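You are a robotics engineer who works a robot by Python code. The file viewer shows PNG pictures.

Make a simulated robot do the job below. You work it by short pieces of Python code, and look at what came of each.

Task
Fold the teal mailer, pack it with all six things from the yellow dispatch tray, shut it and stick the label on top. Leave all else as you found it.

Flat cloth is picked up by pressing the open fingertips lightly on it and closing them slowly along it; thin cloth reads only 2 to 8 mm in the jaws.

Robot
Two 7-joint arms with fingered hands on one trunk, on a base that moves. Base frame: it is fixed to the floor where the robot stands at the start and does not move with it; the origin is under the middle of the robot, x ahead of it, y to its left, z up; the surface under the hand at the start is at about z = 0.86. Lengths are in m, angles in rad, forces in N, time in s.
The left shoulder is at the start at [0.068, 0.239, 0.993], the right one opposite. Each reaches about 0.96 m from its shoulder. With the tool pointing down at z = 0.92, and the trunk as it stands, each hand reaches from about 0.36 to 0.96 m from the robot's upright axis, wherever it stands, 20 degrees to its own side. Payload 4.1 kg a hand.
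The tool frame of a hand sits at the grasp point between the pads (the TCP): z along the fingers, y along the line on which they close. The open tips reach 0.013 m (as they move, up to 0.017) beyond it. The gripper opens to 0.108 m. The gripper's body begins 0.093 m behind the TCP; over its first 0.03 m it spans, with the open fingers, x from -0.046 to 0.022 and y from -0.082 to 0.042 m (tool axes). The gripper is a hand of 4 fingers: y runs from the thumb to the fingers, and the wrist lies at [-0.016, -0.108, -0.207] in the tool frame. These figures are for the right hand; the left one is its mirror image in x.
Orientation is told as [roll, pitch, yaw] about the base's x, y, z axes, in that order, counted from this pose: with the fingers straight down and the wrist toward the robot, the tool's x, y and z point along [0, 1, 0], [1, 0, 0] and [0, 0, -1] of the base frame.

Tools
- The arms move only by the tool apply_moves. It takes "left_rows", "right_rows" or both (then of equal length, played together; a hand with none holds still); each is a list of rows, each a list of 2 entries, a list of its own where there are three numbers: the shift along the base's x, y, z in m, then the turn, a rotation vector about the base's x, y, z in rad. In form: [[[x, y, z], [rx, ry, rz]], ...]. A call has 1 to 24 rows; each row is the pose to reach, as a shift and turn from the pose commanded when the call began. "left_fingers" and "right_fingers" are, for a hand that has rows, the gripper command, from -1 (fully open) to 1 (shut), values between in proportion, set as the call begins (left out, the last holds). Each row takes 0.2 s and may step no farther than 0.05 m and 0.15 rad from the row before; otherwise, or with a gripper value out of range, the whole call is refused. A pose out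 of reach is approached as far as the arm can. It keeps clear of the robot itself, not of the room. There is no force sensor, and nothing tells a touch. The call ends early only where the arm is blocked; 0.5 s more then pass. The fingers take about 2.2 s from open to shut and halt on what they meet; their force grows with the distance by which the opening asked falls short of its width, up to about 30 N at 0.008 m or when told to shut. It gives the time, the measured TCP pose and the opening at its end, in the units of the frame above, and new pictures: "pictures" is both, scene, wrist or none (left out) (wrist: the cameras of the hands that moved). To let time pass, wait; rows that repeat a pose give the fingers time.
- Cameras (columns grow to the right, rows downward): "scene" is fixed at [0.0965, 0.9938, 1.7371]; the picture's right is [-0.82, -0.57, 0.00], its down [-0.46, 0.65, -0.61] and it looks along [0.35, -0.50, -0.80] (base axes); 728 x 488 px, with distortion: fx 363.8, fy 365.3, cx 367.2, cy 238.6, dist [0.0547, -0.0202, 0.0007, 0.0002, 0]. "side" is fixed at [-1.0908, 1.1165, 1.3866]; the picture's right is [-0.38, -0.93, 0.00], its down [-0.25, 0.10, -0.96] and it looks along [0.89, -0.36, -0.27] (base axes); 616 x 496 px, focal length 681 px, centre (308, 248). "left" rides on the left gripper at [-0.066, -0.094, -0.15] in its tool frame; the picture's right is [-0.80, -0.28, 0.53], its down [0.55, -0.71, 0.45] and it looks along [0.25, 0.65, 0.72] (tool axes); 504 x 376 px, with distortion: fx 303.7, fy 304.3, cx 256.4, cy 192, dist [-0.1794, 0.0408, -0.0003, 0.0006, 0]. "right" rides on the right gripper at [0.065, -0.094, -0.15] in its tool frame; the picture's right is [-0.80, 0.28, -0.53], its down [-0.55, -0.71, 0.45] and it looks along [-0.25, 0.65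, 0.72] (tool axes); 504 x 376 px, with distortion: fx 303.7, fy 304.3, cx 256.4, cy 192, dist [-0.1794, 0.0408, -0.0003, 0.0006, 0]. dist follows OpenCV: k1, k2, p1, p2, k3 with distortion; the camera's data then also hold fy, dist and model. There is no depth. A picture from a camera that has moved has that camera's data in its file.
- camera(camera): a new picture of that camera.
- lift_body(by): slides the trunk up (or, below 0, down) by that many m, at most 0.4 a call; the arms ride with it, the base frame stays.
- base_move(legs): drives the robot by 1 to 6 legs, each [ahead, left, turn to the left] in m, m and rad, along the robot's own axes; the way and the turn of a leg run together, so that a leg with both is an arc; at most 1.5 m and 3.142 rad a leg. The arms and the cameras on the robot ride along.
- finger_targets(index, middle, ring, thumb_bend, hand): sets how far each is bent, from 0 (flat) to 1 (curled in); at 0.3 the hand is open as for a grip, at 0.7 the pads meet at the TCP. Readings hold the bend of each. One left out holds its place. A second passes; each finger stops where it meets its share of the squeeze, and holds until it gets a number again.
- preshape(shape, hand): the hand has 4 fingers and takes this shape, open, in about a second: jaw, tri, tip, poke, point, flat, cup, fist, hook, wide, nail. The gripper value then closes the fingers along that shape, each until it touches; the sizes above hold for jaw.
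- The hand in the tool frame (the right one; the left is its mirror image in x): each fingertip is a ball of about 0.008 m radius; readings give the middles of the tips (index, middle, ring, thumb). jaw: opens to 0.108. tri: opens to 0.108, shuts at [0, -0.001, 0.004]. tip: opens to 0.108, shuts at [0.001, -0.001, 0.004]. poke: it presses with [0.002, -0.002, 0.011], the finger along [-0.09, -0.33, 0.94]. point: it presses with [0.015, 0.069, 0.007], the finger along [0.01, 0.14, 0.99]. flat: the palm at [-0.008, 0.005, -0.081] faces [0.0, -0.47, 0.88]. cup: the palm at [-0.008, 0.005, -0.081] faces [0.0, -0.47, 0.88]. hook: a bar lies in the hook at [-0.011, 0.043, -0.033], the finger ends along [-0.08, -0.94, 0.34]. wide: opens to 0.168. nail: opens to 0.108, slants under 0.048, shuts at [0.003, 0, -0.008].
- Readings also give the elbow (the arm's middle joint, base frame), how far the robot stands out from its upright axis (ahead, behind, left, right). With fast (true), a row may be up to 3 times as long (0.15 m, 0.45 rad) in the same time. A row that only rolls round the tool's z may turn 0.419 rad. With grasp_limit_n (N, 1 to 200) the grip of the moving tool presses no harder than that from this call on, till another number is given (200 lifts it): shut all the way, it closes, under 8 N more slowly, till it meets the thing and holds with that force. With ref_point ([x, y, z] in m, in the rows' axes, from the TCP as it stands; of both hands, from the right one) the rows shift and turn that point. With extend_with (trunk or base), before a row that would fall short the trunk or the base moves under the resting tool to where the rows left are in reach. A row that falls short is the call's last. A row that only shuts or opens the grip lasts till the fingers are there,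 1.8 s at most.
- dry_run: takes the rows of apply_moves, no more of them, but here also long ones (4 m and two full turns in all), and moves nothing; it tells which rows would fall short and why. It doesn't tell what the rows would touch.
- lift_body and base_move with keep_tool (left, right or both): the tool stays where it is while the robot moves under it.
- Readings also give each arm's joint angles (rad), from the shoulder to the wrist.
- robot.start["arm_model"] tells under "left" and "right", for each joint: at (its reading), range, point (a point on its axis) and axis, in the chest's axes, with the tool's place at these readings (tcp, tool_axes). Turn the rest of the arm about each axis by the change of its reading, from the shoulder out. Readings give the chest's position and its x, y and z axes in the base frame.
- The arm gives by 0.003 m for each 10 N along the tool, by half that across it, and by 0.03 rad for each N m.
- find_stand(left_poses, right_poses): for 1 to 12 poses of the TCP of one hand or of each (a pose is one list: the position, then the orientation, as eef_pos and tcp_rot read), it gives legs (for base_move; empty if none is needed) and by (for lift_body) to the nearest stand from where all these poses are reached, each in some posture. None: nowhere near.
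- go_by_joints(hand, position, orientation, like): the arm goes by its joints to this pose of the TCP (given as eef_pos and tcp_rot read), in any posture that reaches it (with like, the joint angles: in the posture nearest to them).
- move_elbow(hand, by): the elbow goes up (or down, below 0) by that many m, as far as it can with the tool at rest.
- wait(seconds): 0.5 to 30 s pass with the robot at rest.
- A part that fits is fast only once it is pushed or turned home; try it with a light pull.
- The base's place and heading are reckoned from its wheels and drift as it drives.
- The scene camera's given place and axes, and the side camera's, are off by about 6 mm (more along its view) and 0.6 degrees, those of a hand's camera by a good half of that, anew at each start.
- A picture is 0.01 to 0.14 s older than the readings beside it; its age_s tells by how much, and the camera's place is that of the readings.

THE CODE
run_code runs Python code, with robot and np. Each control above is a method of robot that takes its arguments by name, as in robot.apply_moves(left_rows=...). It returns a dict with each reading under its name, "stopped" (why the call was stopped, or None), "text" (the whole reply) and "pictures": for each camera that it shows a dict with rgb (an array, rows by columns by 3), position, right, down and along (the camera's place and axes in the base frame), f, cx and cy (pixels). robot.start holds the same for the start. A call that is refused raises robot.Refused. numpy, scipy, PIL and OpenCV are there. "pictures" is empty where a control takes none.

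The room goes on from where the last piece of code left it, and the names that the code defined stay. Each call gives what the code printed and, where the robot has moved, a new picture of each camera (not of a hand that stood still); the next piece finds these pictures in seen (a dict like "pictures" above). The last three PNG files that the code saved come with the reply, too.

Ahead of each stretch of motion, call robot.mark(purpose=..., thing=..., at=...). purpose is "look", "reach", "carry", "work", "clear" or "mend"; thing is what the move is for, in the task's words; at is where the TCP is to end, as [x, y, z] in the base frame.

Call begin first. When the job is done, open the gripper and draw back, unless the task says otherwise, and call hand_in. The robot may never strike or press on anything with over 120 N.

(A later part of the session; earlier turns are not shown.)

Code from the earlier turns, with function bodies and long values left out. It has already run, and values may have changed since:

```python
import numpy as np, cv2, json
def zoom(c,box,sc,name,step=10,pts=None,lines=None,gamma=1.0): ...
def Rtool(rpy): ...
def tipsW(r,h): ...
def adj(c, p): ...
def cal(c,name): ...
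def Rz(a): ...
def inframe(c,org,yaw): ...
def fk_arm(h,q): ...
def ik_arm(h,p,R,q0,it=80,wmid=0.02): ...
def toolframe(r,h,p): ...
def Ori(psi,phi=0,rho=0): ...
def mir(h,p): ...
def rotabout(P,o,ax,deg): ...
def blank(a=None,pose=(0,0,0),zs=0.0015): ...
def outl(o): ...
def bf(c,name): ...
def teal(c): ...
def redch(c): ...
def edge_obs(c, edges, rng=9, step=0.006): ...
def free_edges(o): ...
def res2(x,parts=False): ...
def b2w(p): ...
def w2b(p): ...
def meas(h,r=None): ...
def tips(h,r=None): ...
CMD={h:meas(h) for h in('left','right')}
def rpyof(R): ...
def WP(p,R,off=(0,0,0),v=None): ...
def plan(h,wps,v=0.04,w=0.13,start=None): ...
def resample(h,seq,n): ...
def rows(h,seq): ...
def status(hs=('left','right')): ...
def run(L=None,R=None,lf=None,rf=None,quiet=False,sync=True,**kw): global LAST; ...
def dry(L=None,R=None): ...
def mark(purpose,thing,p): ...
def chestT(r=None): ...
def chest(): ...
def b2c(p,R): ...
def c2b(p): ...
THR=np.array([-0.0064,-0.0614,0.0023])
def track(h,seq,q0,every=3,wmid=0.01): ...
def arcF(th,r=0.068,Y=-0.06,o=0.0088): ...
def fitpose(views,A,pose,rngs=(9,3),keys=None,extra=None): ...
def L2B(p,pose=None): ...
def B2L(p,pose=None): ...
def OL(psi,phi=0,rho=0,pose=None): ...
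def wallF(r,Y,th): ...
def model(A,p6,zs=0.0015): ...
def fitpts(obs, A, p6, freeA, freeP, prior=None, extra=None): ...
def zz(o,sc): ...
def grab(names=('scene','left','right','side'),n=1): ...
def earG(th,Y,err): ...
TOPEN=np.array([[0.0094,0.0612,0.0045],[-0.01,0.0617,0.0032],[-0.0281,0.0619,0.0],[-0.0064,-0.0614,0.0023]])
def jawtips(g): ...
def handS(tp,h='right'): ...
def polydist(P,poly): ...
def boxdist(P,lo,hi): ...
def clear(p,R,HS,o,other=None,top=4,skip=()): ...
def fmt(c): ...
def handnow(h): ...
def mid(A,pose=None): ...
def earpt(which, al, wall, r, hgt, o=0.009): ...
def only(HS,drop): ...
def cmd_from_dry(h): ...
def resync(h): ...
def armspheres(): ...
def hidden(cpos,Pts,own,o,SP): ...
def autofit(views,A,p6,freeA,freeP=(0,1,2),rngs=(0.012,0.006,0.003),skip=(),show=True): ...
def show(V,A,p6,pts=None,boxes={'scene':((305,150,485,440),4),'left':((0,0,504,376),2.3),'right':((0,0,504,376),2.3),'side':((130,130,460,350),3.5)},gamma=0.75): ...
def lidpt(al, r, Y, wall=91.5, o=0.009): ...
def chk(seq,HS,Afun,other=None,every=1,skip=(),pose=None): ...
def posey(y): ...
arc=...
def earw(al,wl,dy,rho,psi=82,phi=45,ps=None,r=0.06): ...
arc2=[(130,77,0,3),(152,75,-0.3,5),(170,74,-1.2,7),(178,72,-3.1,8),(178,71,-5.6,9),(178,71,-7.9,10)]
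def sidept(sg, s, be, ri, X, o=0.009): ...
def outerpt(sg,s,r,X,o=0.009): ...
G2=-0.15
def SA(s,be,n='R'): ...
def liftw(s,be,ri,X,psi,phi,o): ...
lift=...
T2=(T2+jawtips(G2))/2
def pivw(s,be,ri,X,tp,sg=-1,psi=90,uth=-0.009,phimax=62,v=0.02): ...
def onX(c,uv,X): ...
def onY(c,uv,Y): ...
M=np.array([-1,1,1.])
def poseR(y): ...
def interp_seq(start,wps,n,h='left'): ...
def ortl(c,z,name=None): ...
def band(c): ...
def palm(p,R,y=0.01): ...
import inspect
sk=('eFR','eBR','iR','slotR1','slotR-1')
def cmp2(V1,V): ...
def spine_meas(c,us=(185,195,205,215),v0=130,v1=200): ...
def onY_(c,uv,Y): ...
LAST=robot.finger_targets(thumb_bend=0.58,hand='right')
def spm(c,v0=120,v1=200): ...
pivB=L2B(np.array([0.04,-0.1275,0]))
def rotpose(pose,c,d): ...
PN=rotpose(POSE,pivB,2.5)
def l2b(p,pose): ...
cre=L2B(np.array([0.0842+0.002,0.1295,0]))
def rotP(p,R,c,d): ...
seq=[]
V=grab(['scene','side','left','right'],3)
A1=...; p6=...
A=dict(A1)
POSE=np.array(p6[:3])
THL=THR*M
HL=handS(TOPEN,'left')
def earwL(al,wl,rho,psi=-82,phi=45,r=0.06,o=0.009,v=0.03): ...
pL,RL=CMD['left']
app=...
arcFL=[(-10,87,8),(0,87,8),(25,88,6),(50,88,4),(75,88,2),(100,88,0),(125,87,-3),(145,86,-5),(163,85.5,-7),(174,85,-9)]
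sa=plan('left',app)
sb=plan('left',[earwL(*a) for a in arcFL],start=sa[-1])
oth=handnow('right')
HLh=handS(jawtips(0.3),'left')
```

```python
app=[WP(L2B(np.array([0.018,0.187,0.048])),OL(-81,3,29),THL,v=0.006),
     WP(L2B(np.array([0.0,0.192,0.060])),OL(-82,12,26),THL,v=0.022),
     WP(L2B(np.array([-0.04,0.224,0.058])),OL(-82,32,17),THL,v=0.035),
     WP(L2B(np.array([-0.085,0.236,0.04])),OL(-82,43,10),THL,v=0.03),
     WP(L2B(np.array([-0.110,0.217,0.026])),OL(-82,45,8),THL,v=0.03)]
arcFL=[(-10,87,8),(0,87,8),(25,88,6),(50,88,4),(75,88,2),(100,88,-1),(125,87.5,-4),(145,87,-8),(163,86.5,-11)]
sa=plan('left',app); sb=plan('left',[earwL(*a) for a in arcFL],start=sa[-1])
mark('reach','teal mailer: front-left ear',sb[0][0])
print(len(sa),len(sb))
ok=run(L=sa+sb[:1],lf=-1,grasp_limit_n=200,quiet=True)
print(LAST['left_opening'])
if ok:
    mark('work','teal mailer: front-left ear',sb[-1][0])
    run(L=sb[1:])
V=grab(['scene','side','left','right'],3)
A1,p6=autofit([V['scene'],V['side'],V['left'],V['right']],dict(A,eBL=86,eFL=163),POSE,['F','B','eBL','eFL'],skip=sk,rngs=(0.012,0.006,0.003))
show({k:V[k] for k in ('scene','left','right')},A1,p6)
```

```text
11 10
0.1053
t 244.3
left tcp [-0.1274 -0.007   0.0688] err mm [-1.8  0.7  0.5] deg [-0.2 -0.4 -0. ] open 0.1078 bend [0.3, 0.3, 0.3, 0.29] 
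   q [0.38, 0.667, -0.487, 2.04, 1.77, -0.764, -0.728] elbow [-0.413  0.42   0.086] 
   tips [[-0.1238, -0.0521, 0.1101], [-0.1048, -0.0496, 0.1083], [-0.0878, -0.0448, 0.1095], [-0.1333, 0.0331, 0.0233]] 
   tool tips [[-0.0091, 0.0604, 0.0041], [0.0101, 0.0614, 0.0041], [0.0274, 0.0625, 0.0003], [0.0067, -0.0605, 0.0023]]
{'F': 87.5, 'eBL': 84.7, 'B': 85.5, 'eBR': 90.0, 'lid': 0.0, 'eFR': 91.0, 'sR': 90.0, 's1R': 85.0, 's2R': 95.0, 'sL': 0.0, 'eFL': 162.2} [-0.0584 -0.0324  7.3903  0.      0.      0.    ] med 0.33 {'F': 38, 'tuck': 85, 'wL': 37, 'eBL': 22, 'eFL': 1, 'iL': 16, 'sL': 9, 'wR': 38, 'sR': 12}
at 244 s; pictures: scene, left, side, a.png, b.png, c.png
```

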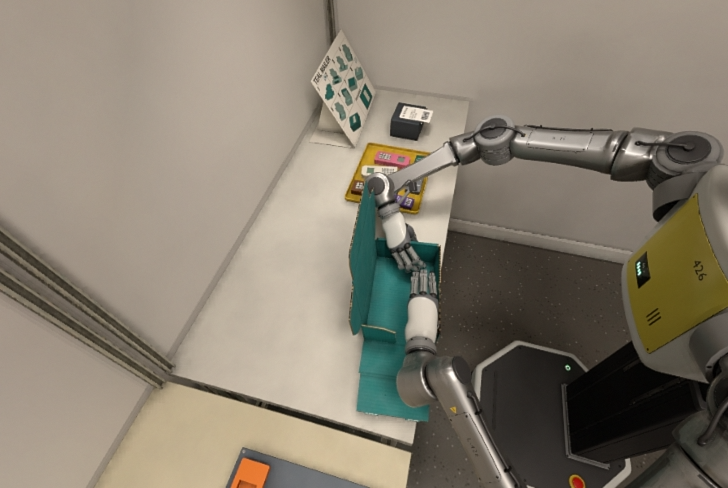

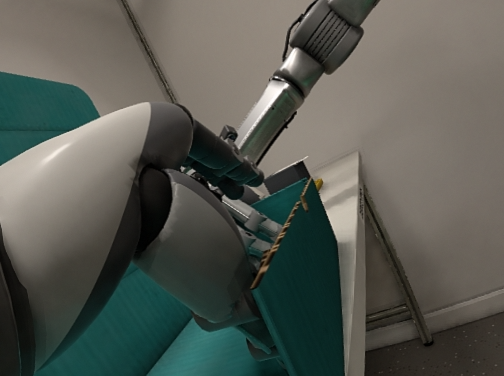

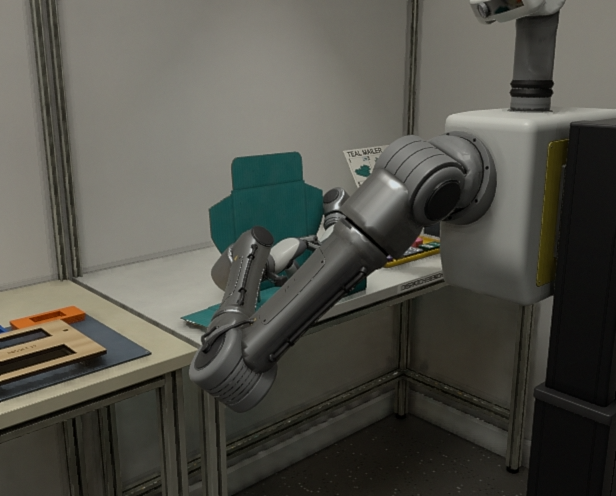

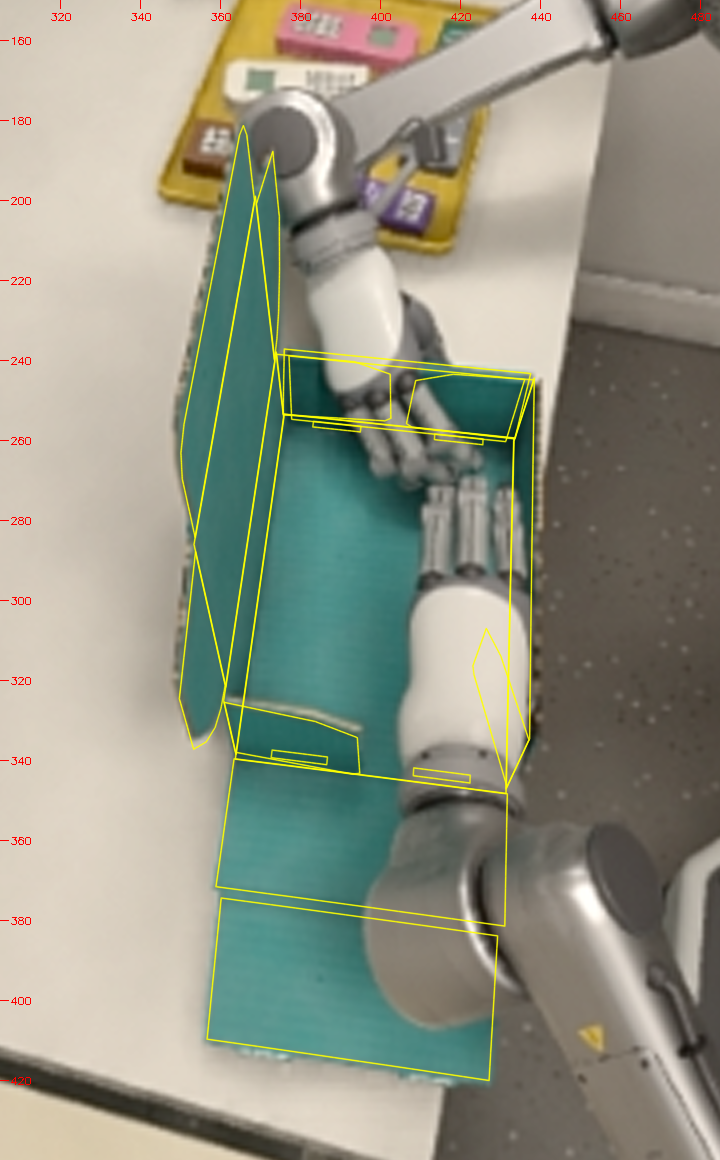

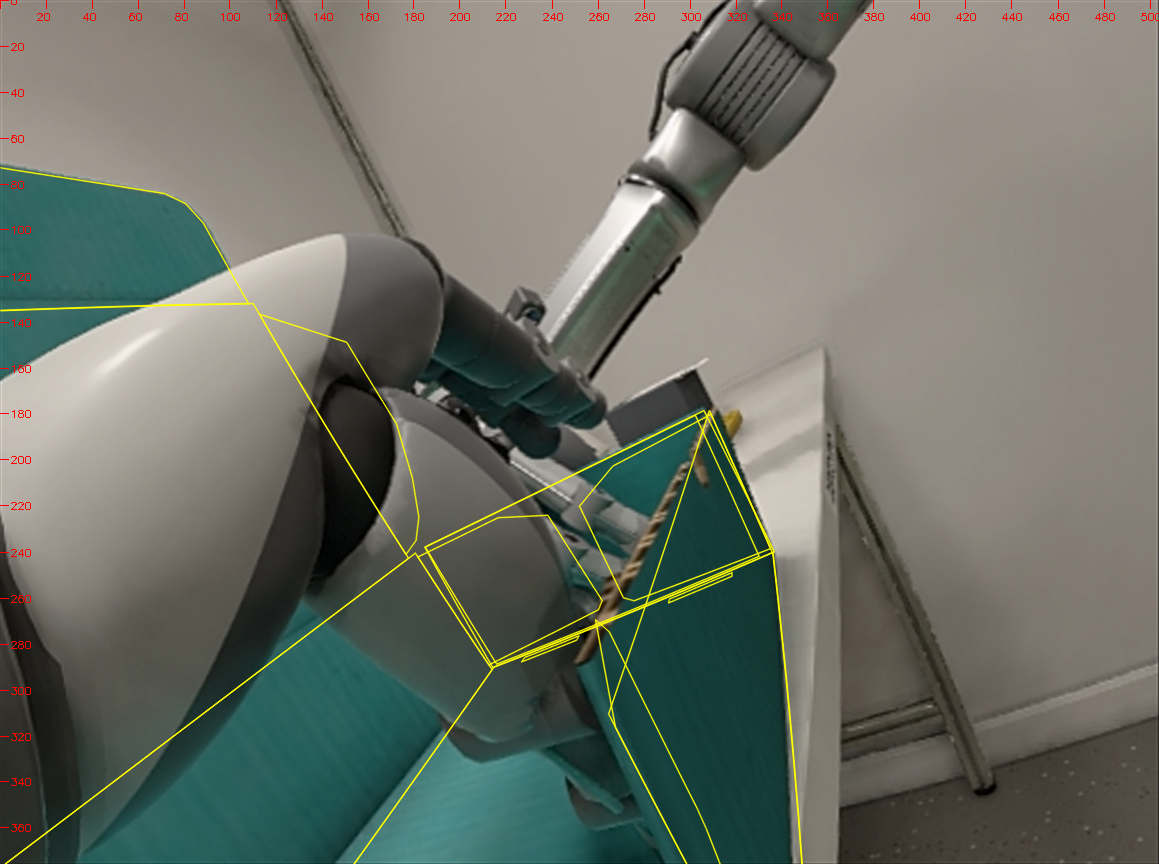

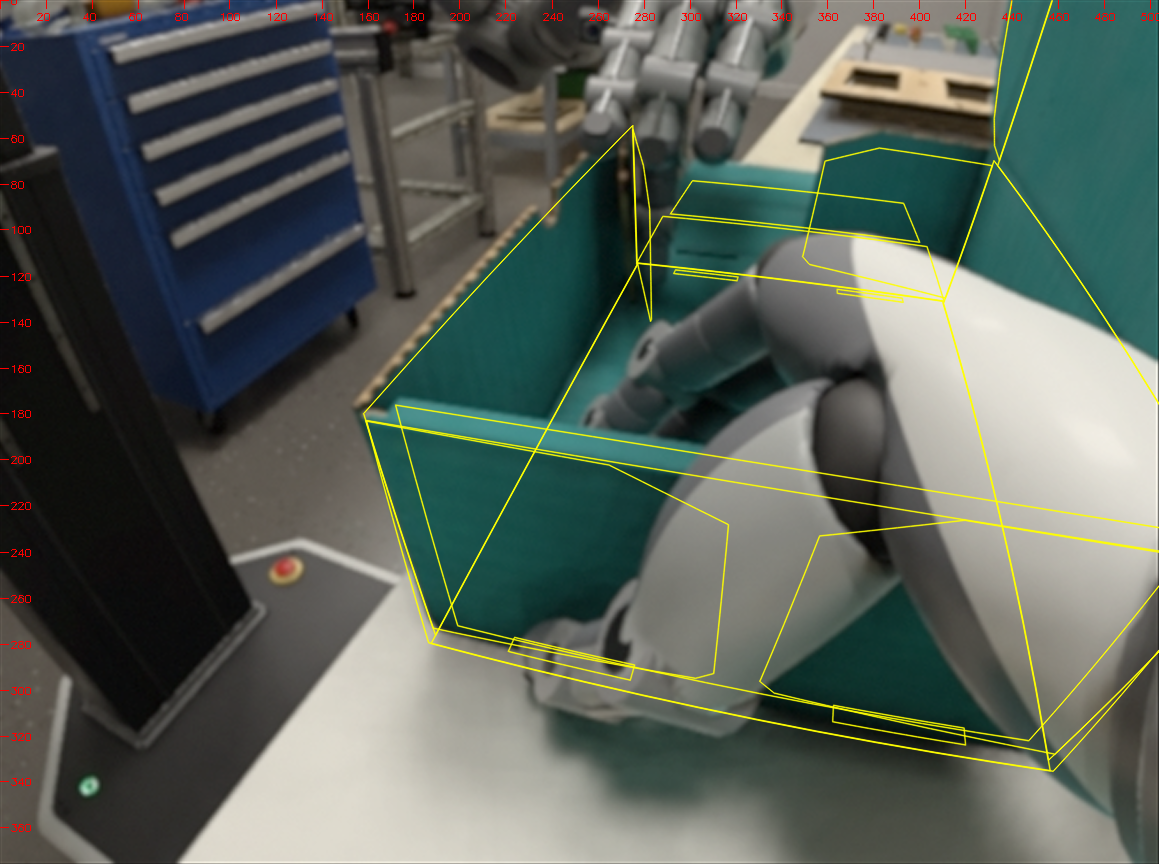

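```python
A=dict(A1); POSE=np.array(p6[:3]); PC0=POSE.copy()
pivB=L2B(np.array([0.03,-0.1275,0]))
POSE=rotpose(PC0,pivB,2.3); print(POSE)
w=earwL(176,86,-13,r=0.058,v=0.005); print(w[0],tips('left')[3])
s=plan('left',[w]); mark('work','teal mailer: front-left ear',s[-1][0])
run(L=s)
V=grab(['scene','side','left','right'],3)
A1,p6=autofit([V['scene'],V['side'],V['left'],V['right']],dict(A,eBL=86,eFL=175),POSE,['F','B','eBL'],skip=sk+('eFL',),rngs=(0.012,0.006,0.003))
POSE=np.array(p6[:3]); t=B2L(tips('left')[3]); print(t,180-np.degrees(np.arctan2(t[0]+0.0852,0.1295-t[1]))+np.degrees(np.arcsin(0.009/np.hypot(t[0]+0.0852,0.1295-t[1]))))
zoom(V['right'],(220,30,380,170),6,'/tmp/z1.png',gamma=0.6)
zoom(V['left'],(180,150,400,376),4,'/tmp/z2.png',gamma=0.6)
```

```text
[-0.0633 -0.0343  9.6903]
[-0.1469  0.0247  0.0206] [-0.1333  0.0331  0.0233]
t 245.5
left tcp [-0.1395 -0.0151  0.0663] err mm [ 0.5  0.8 -0.3] deg [-0.  -0.6 -0.2] open 0.1054 bend [0.3, 0.3, 0.3, 0.31] 
   q [0.374, 0.66, -0.503, 2.056, 1.766, -0.766, -0.716] elbow [-0.414  0.418  0.082] 
   tips [[-0.136, -0.06, 0.1077], [-0.117, -0.058, 0.1055], [-0.0998, -0.0536, 0.1063], [-0.1443, 0.0239, 0.0214]] 
   tool tips [[-0.0091, 0.0604, 0.0041], [0.0101, 0.0614, 0.0041], [0.0274, 0.0625, 0.0003], [0.0074, -0.0591, 0.0026]]
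{'F': 86.9, 'eBL': 85.2, 'B': 85.5, 'eBR': 90.0, 'lid': 0.0, 'eFR': 91.0, 'sR': 90.0, 's1R': 85.0, 's2R': 95.0, 'sL': 0.0, 'eFL': 175.0} [-0.0637 -0.0352 10.0575  0.      0.      0.    ] med 0.27 {'F': 40, 'tuck': 84, 'wL': 45, 'eBL': 20, 'iL': 18, 'sL': 9, 'wR': 27, 'sR': 12}
[-0.0691  0.0723  0.0214] 172.94759852061492
at 246 s; pictures: scene, left, side, z1.png, z2.png
```

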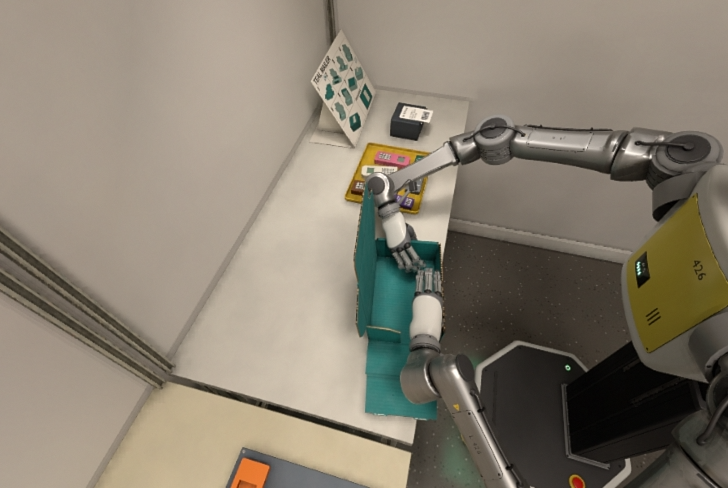

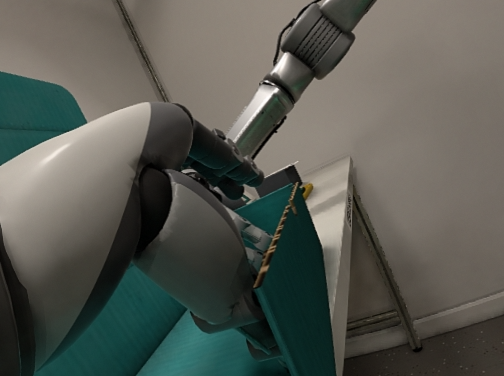

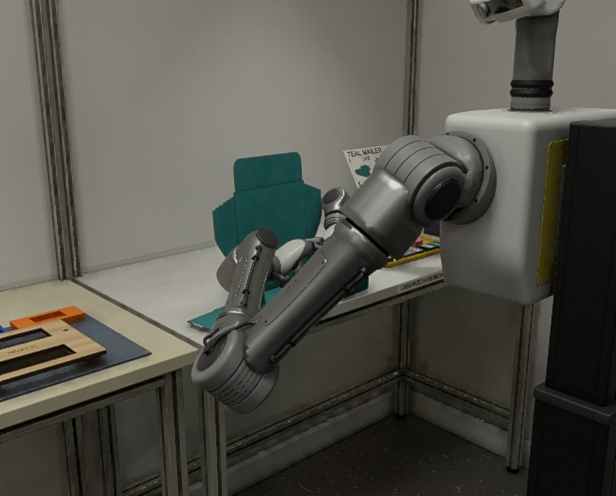

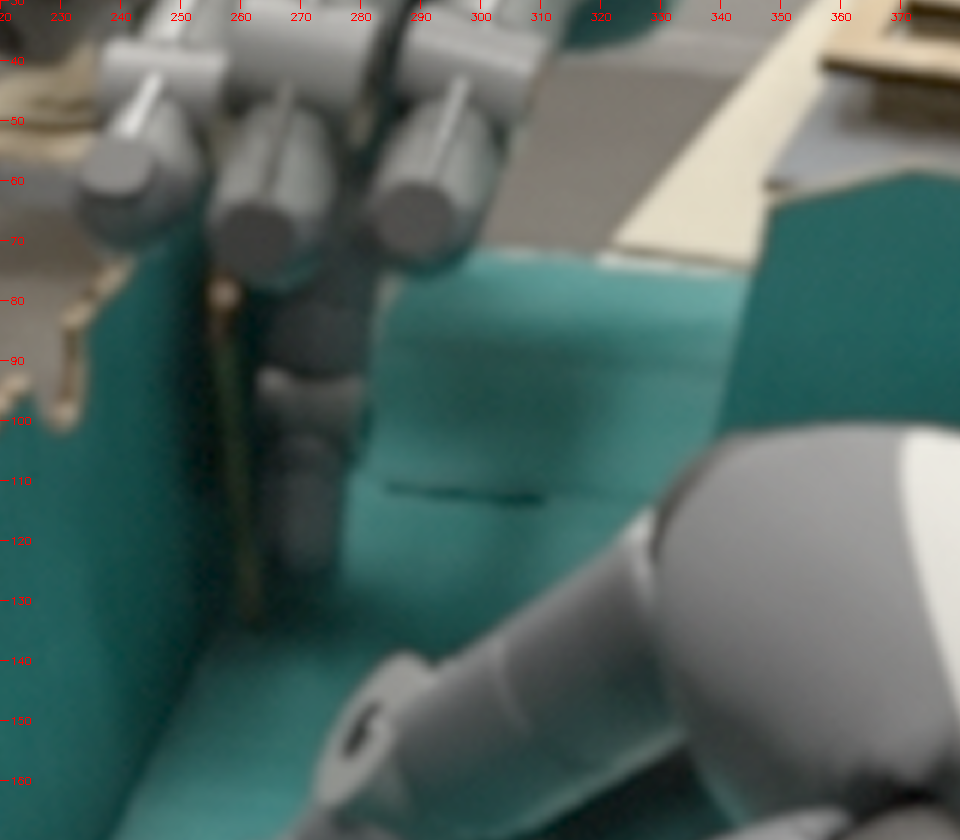

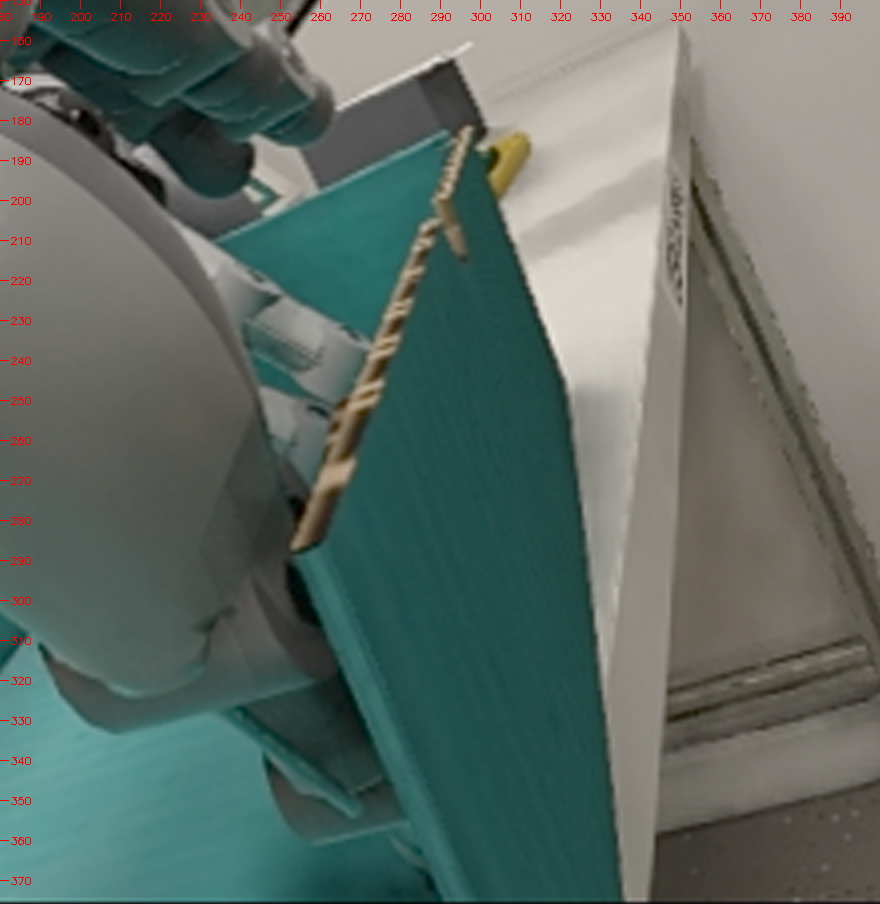

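```python
A=dict(A1)
IL=T2[0]*M; HL2=handS(T2,'left'); print(G2,IL)
back=[earwL(*a,r=0.058) for a in [(160,87,-10),(140,87,-6),(118,87,-3),(96,87,0),(76,87,2)]]
tr=[WP(L2B(np.array([-0.04,0.18,0.038])),OL(-79,48,2),THL,v=0.03)]
tr2=[WP(L2B(np.array([-0.10,0.20,0.115])),OL(-62,64,0),IL,v=0.04),
     WP(L2B(np.array([-0.128,0.285,0.045])),OL(-46,82,0),IL,v=0.04),
     WP(L2B(np.array([-0.105,0.29,-0.016])),OL(-40,88,0),IL,v=0.035)]
def liftwL(s,be,ri,X,psi,phi,o,v=0.03): return WP(L2B(sidept(1,s,be,ri,X,o)),OL(-psi,phi,0),IL,v=v)
s1=plan('left',back+tr); s2=plan('left',tr2+[liftwL(*lift[0],v=0.02)],start=s1[-1])
AA=dict(A,eFL=90,eBL=85)
chk(s1[-3:],HL,AA,oth); chk(s2,HL2,AA,oth); chk(s2[:5],HL,AA,oth)
for l in lift:
    p,R,off,_=liftwL(*l); print(l,fmt(clear(p-R@off,R,HL2,mid(dict(AA,**SA(l[0],l[1],'L'))),oth,top=6)))
s3=plan('left',[liftwL(*l) for l in lift[1:5]],start=s2[-1])
q=track('left',s1+s2+s3,LAST['left_joint angles'],every=2)
```

```text
-0.15 [-0.0087  0.0385  0.0039]
0 [-0.114  0.067  0.072] eFL/thT:14 sL/thT:18 table/thT:20 base/thT:25 eBL/thT:33
1 [-0.12   0.082  0.079] sL/thT:23 table/thT:25 eFL/thT:28 base/thT:38 eBL/thT:44
2 [-0.126  0.096  0.085] sL/thT:28 table/thT:30 eFL/thT:42 iL/thT:44 base/thT:52
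0 [-0.152  0.119  0.084] eFL/idxT:29 F/idxT:36 sL/thT:41 table/thT:43 iL/thT:49
1 [-0.178  0.143  0.083] sL/thT:39 iL/thT:39 F/idxT:45 eFL/idxT:46 table/thT:51
2 [-0.203  0.166  0.082] iL/thT:43 sL/thT:47 table/thT:67 F/idxT:72 eFL/idxT:72
3 [-0.213  0.183  0.063] iL/thT:32 sL/thT:47 table/thT:65 F/idxT:87 eFL/idxT:87
4 [-0.223  0.201  0.044] iL/thT:29 sL/thT:58 table/thT:68 F/idxT:107 eFL/idxT:107
5 [-0.232  0.218  0.026] iL/thT:37 sL/thT:76 table/thT:76 nb/ringT:114 F/idxT:130
6 [-0.242  0.235  0.007] iL/ringT:47 table/ringT:77 sL/idxT:88 nb/ringT:99 eFL/idxT:152
7 [-0.23   0.239 -0.023] iL/midT:22 table/ringT:56 sL/idxT:75 nb/ringT:78 base/idxT:150
8 [-0.218  0.242 -0.054] iL/midT:16 table/ringT:45 nb/ringT:65 sL/idxT:74 base/idxT:151
9 [-0.204  0.236 -0.056] iL/midM:8 table/ringT:30 nb/ringM:61 sL/idxT:65 base/idxT:142
10 [-0.189  0.23  -0.058] iL/midM:1 table/ringT:16 nb/ringM:57 sL/idxT:57 base/idxT:134
11 [-0.175  0.224 -0.06 ] iL/midM:-6 table/ringT:2 sL/idxT:50 nb/ringP:52 base/idxT:126
0 [-0.152  0.119  0.084] sL/thT:24 iL/thT:27 table/thT:28 eFL/idxT:46 F/idxT:51
1 [-0.178  0.143  0.083] iL/thT:20 sL/thT:23 table/thT:40 F/idxT:54 eFL/idxT:55
2 [-0.203  0.166  0.082] iL/thT:29 sL/thT:41 table/thT:61 F/idxT:75 eFL/idxT:76
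3 [-0.213  0.183  0.063] iL/thT:26 sL/thT:50 table/thT:64 F/idxT:85 eFL/idxT:86
4 [-0.223  0.201  0.044] iL/thT:35 sL/thT:67 table/thT:72 F/idxT:103 eFL/idxT:103
(0, 0, 0.048, -0.066, 40, 88, 0.022) iL/midM:-6 table/ringT:2 sL/idxT:50 nb/ringP:52 base/idxT:126 eFL/idxT:129
(10, 4, 0.05, -0.063, 42, 85, 0.012) iL/midM:-5 table/ringT:10 sL/idxT:49 nb/ringP:58 base/idxT:127 eFL/idxT:129
(22, 11, 0.052, -0.058, 48, 80, 0.009) iL/idxM:-4 table/thT:12 sL/idxT:50 nb/palm:72 eFL/idxT:121 F/idxT:124
(35, 19, 0.054, -0.05, 57, 74, 0.009) iL/idxT:0 table/thT:10 sL/idxT:52 nb/palm:75 eFL/idxT:103 F/idxT:109
(50, 28, 0.055, -0.04, 68, 68, 0.009) iL/idxT:0 table/thT:39 sL/thT:48 nb/wrist:62 eFL/idxT:79 eBL/midT:89
(62, 45, 0.055, -0.03, 79, 63, 0.009) iL/idxT:0 sL/thT:23 nb/wrist:50 table/thT:55 eFL/idxT:56 eBL/thT:64
0 e0.000 [ 0.38  0.66 -0.5   2.05  1.72 -0.74 -0.7 ] mg 0.46 elb [-0.42  0.42  0.08] wr [-0.14  0.21  0.13]
2 e0.000 [ 0.34  0.71 -0.44  2.07  1.68 -0.71 -0.73] mg 0.44 elb [-0.43  0.44  0.09] wr [-0.15  0.25  0.14]
4 e0.000 [ 0.24  0.76 -0.36  2.13  1.68 -0.68 -0.78] mg 0.38 elb [-0.47  0.46  0.09] wr [-0.18  0.28  0.14]
6 e0.000 [ 0.15  0.79 -0.27  2.18  1.75 -0.66 -0.82] mg 0.33 elb [-0.5   0.47  0.09] wr [-0.2   0.31  0.14]
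8 e0.000 [-0.17  0.68 -0.03  2.28  1.93 -0.62 -1.09] mg 0.23 elb [-0.62  0.45  0.06] wr [-0.29  0.35  0.1 ]
10 e0.000 [-0.37  0.43  0.18  2.22  2.15 -0.78 -1.41] mg 0.29 elb [-0.7   0.36  0.03] wr [-0.36  0.37  0.04]
12 e0.000 [-0.42  0.19  0.34  2.05  2.32 -1.02 -1.68] mg 0.46 elb [-0.72  0.28  0.01] wr [-0.39  0.38 -0.03]
14 e0.000 [-0.36  0.04  0.45  1.8   2.4  -1.23 -1.88] mg 0.44 elb [-0.7   0.23 -0.01] wr [-0.4   0.37 -0.11]
16 e0.000 [-0.26 -0.02  0.51  1.62  2.38 -1.32 -1.98] mg 0.38 elb [-0.66  0.21 -0.02] wr [-0.38  0.36 -0.16]
18 e0.000 [-0.19 -0.05  0.52  1.58  2.33 -1.31 -1.99] mg 0.35 elb [-0.63  0.2  -0.02] wr [-0.35  0.34 -0.16]
20 e0.000 [-0.23 -0.03  0.49  1.76  2.27 -1.2  -1.84] mg 0.38 elb [-0.64  0.21 -0.02] wr [-0.35  0.36 -0.11]
22 e0.000 [-0.24  0.06  0.43  1.92  2.18 -1.1  -1.63] mg 0.47 elb [-0.65  0.24 -0.02] wr [-0.33  0.37 -0.05]
24 e0.000 [-0.2   0.2   0.36  2.02  2.09 -1.04 -1.39] mg 0.49 elb [-0.63  0.29 -0.01] wr [-0.3   0.39  0.01]
26 e0.000 [-0.08  0.34  0.27  2.05  2.01 -1.05 -1.18] mg 0.46 elb [-0.59  0.34 -0.  ] wr [-0.25  0.39  0.06]
at 246 s; pictures: none, as the robot has not moved
```

```python
dry(L=s1+s2+s3)
mark('clear','teal mailer: front-left ear',s1[-1][0])
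run(L=s1)
V=grab(['scene','side','left','right'],3)
A1,p6=autofit([V['scene'],V['side'],V['left'],V['right']],dict(A,eBL=85,eFL=90),POSE,['F','B','eBL','eFL'],skip=sk,rngs=(0.012,0.006,0.003))
show({k:V[k] for k in ('scene','left','right')},A1,p6)
```

```text
every row is in reach
left fingertips at the last pose, as now bent (base frame): [[0.162, 0.707, 0.998], [0.174, 0.721, 0.999], [0.182, 0.737, 1.001], [0.135, 0.748, 0.888]]
t 247.4
left tcp [-0.1267  0.098   0.0854] err mm [-0.3  2.3  0.4] deg [-0.2 -0.1  0.1] open 0.1079 bend [0.3, 0.3, 0.3, 0.15] 
   q [0.155, 0.822, -0.29, 2.189, 1.766, -0.623, -0.829] elbow [-0.496  0.48   0.098] 
   tips [[-0.1194, 0.0542, 0.1275], [-0.1014, 0.0609, 0.1287], [-0.0863, 0.0695, 0.1324], [-0.1338, 0.1382, 0.0388]] 
   tool tips [[-0.0091, 0.0604, 0.0041], [0.0101, 0.0614, 0.0041], [0.0274, 0.0625, 0.0003], [0.0077, -0.0614, 0.0015]]
{'F': 86.1, 'eBL': 82.9, 'B': 85.7, 'eBR': 90.0, 'lid': 0.0, 'eFR': 91.0, 'sR': 90.0, 's1R': 85.0, 's2R': 95.0, 'sL': 0.0, 'eFL': 89.2} [-0.0615 -0.0356  9.8972  0.      0.      0.    ] med 0.31 {'F': 55, 'tuck': 73, 'wL': 48, 'eBL': 29, 'eFL': 20, 'iL': 16, 'sL': 9, 'slotL-1': 2, 'wR': 41, 'sR': 12}
at 247 s; pictures: scene, left, side, a.png, b.png, c.png
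```

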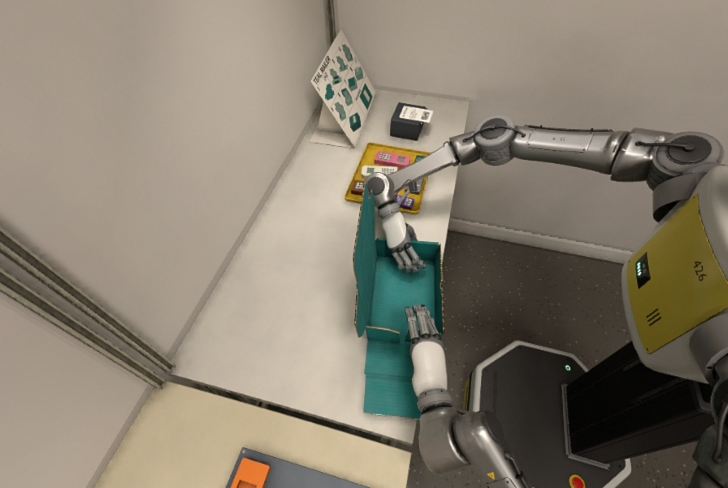

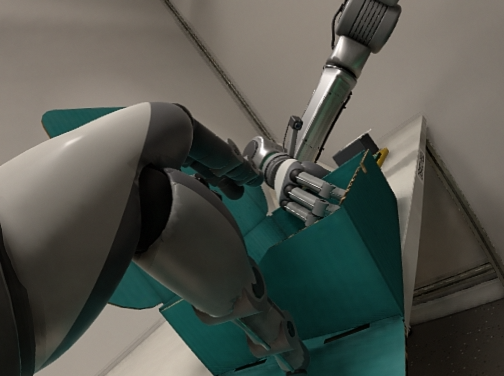

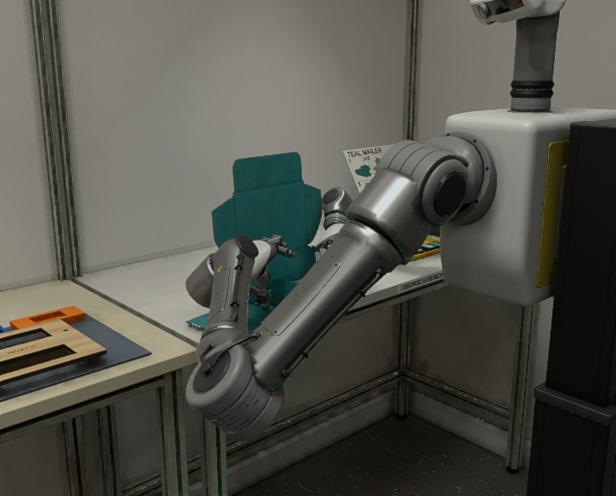

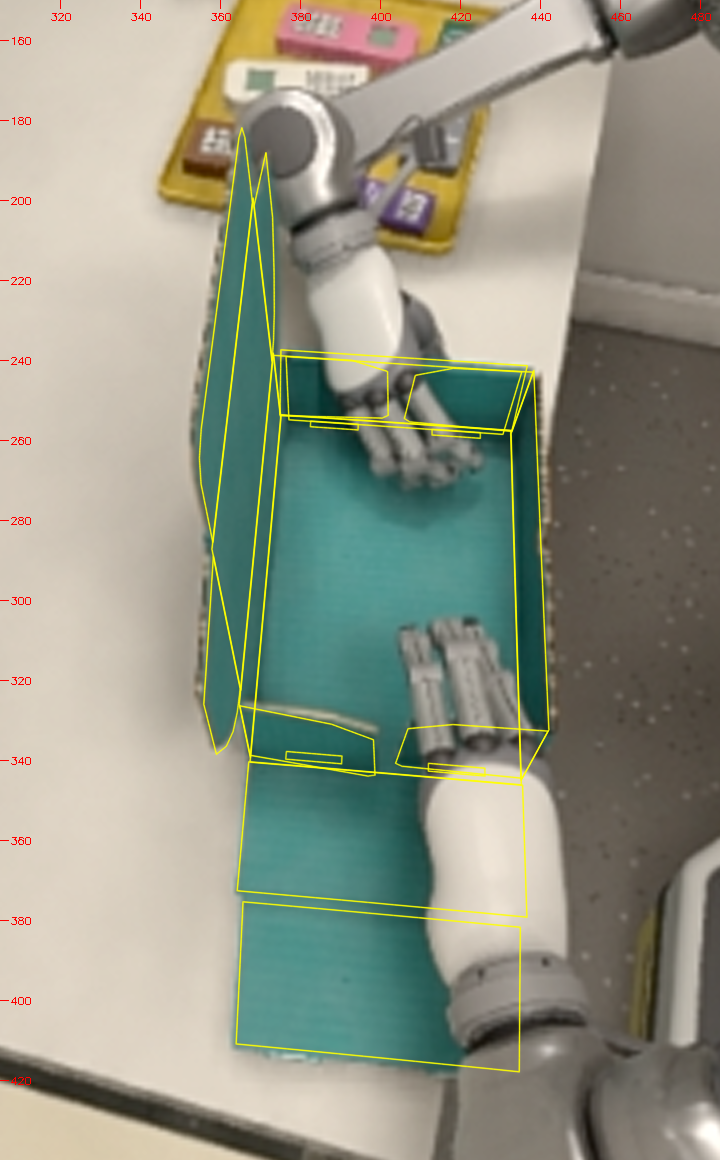

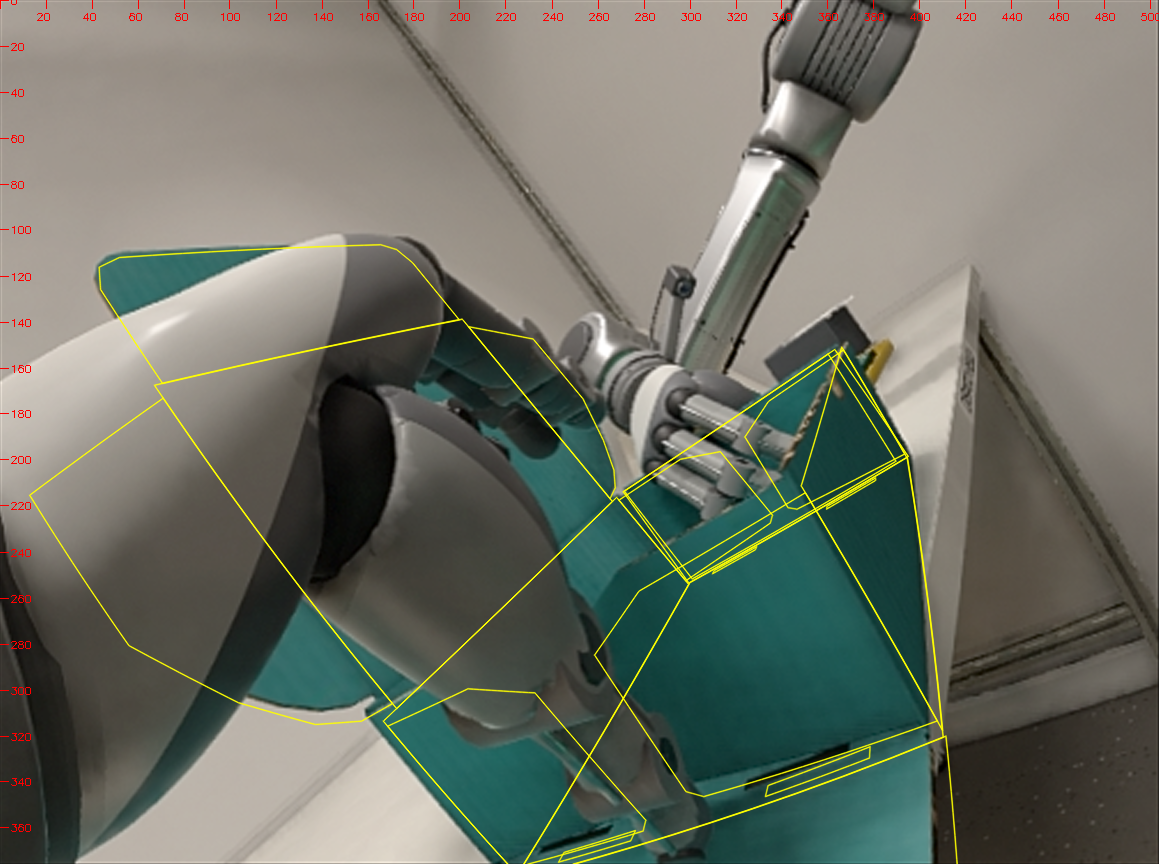

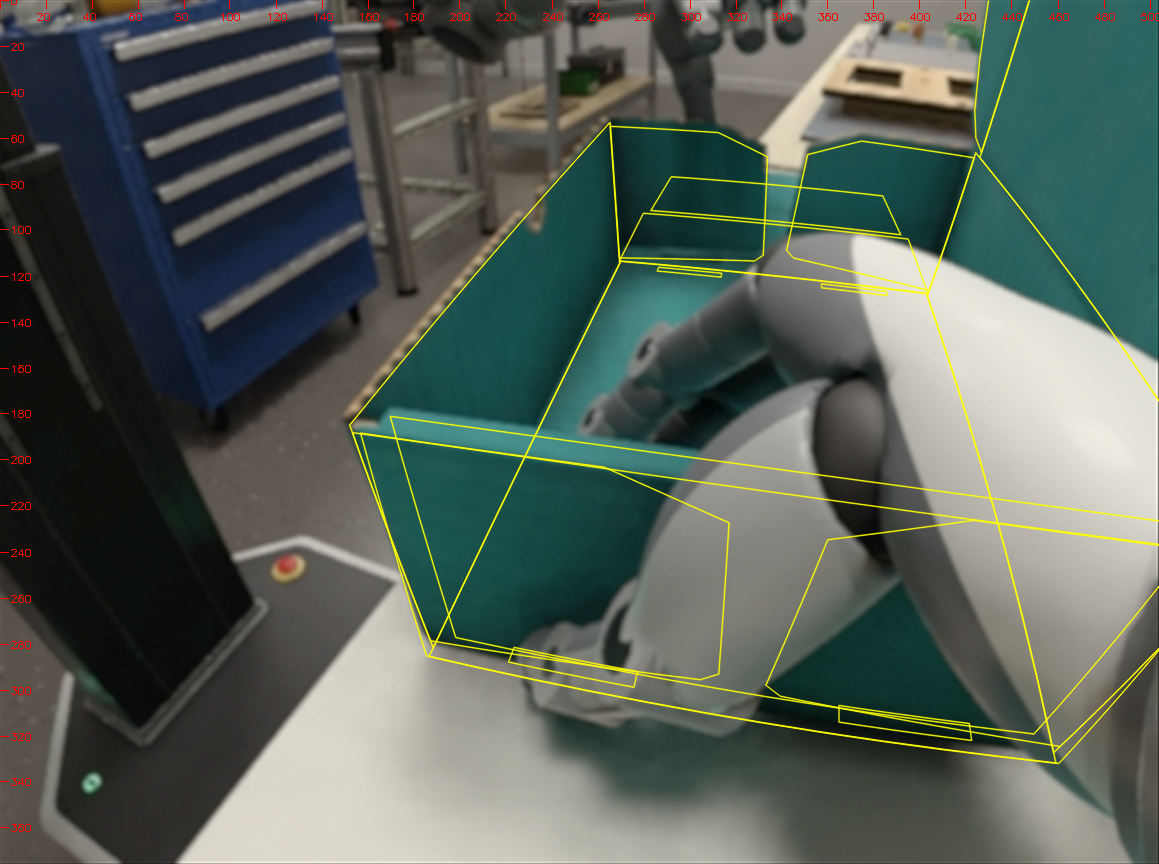

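```python
A=dict(A1,eBL=86); POSE=np.array(p6[:3])
tr2=[WP(L2B(np.array([-0.10,0.20,0.115])),OL(-62,64,0),IL,v=0.04),
     WP(L2B(np.array([-0.128,0.285,0.045])),OL(-46,82,0),IL,v=0.04),
     WP(L2B(np.array([-0.105,0.29,-0.022])),OL(-40,88,0),IL,v=0.035)]
l0=(0,0,0.05,-0.069,40,88,0.027)
s2=plan('left',tr2+[liftwL(*l0,v=0.02)])
chk(s2[-4:],HL2,A,None)
mark('reach','teal mailer: left side wall',s2[-1][0])
run(L=s2,lf=G2)
V=grab(['scene','side','left','right'],2)
A1,p6=autofit([V['scene'],V['side'],V['left'],V['right']],A,POSE,['F','B','eBL','eFL'],skip=sk,rngs=(0.008,0.005,0.003))
show({k:V[k] for k in ('scene','left','side')},A1,p6)
```

```text
0 [-0.215  0.242 -0.06 ] iL/midT:20 table/ringT:42 nb/ringT:63 sL/idxT:76 base/idxT:152
1 [-0.202  0.237 -0.062] iL/midM:13 table/ringT:29 nb/ringM:59 sL/idxT:67 base/idxT:143
2 [-0.189  0.231 -0.063] iL/midM:6 table/ringT:15 nb/ringM:55 sL/idxT:60 base/idxT:136
3 [-0.176  0.226 -0.065] iL/midM:-1 table/ringT:2 nb/ringP:51 sL/idxT:53 base/idxT:128
t 250.5
left tcp [-0.1768  0.227  -0.0659] err mm [-1.2  1.3 -1.3] deg [-0.2 -0.3 -0. ] open 0.0622 bend [0.47, 0.47, 0.47, 0.47] 
   q [-0.216, 0.042, 0.419, 1.531, 2.454, -1.271, -2.077] elbow [-0.635  0.235 -0.025] 
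   tips [[-0.1753, 0.2171, -0.0272], [-0.1674, 0.2332, -0.0277], [-0.1617, 0.2503, -0.0258], [-0.1732, 0.2304, -0.1056]] 
   tool tips [[-0.0079, 0.0389, 0.0051], [0.01, 0.0383, 0.0039], [0.0277, 0.0401, 0.0002], [0.0047, -0.0396, 0.0025]]
{'F': 83.5, 'eBL': 83.2, 'B': 85.8, 'eBR': 90.0, 'lid': 0.0, 'eFR': 91.0, 'sR': 90.0, 's1R': 85.0, 's2R': 95.0, 'sL': 0.0, 'eFL': 87.0} [-0.0585 -0.0355  8.6996  0.      0.      0.    ] med 0.47 {'F': 102, 'tuck': 98, 'wL': 43, 'eBL': 41, 'eFL': 39, 'iL': 25, 'sL': 18, 'slotL1': 1, 'slotL-1': 1, 'wR': 42, 'sR': 10}
at 250 s; pictures: scene, left, side, a.png, b.png, c.png
```

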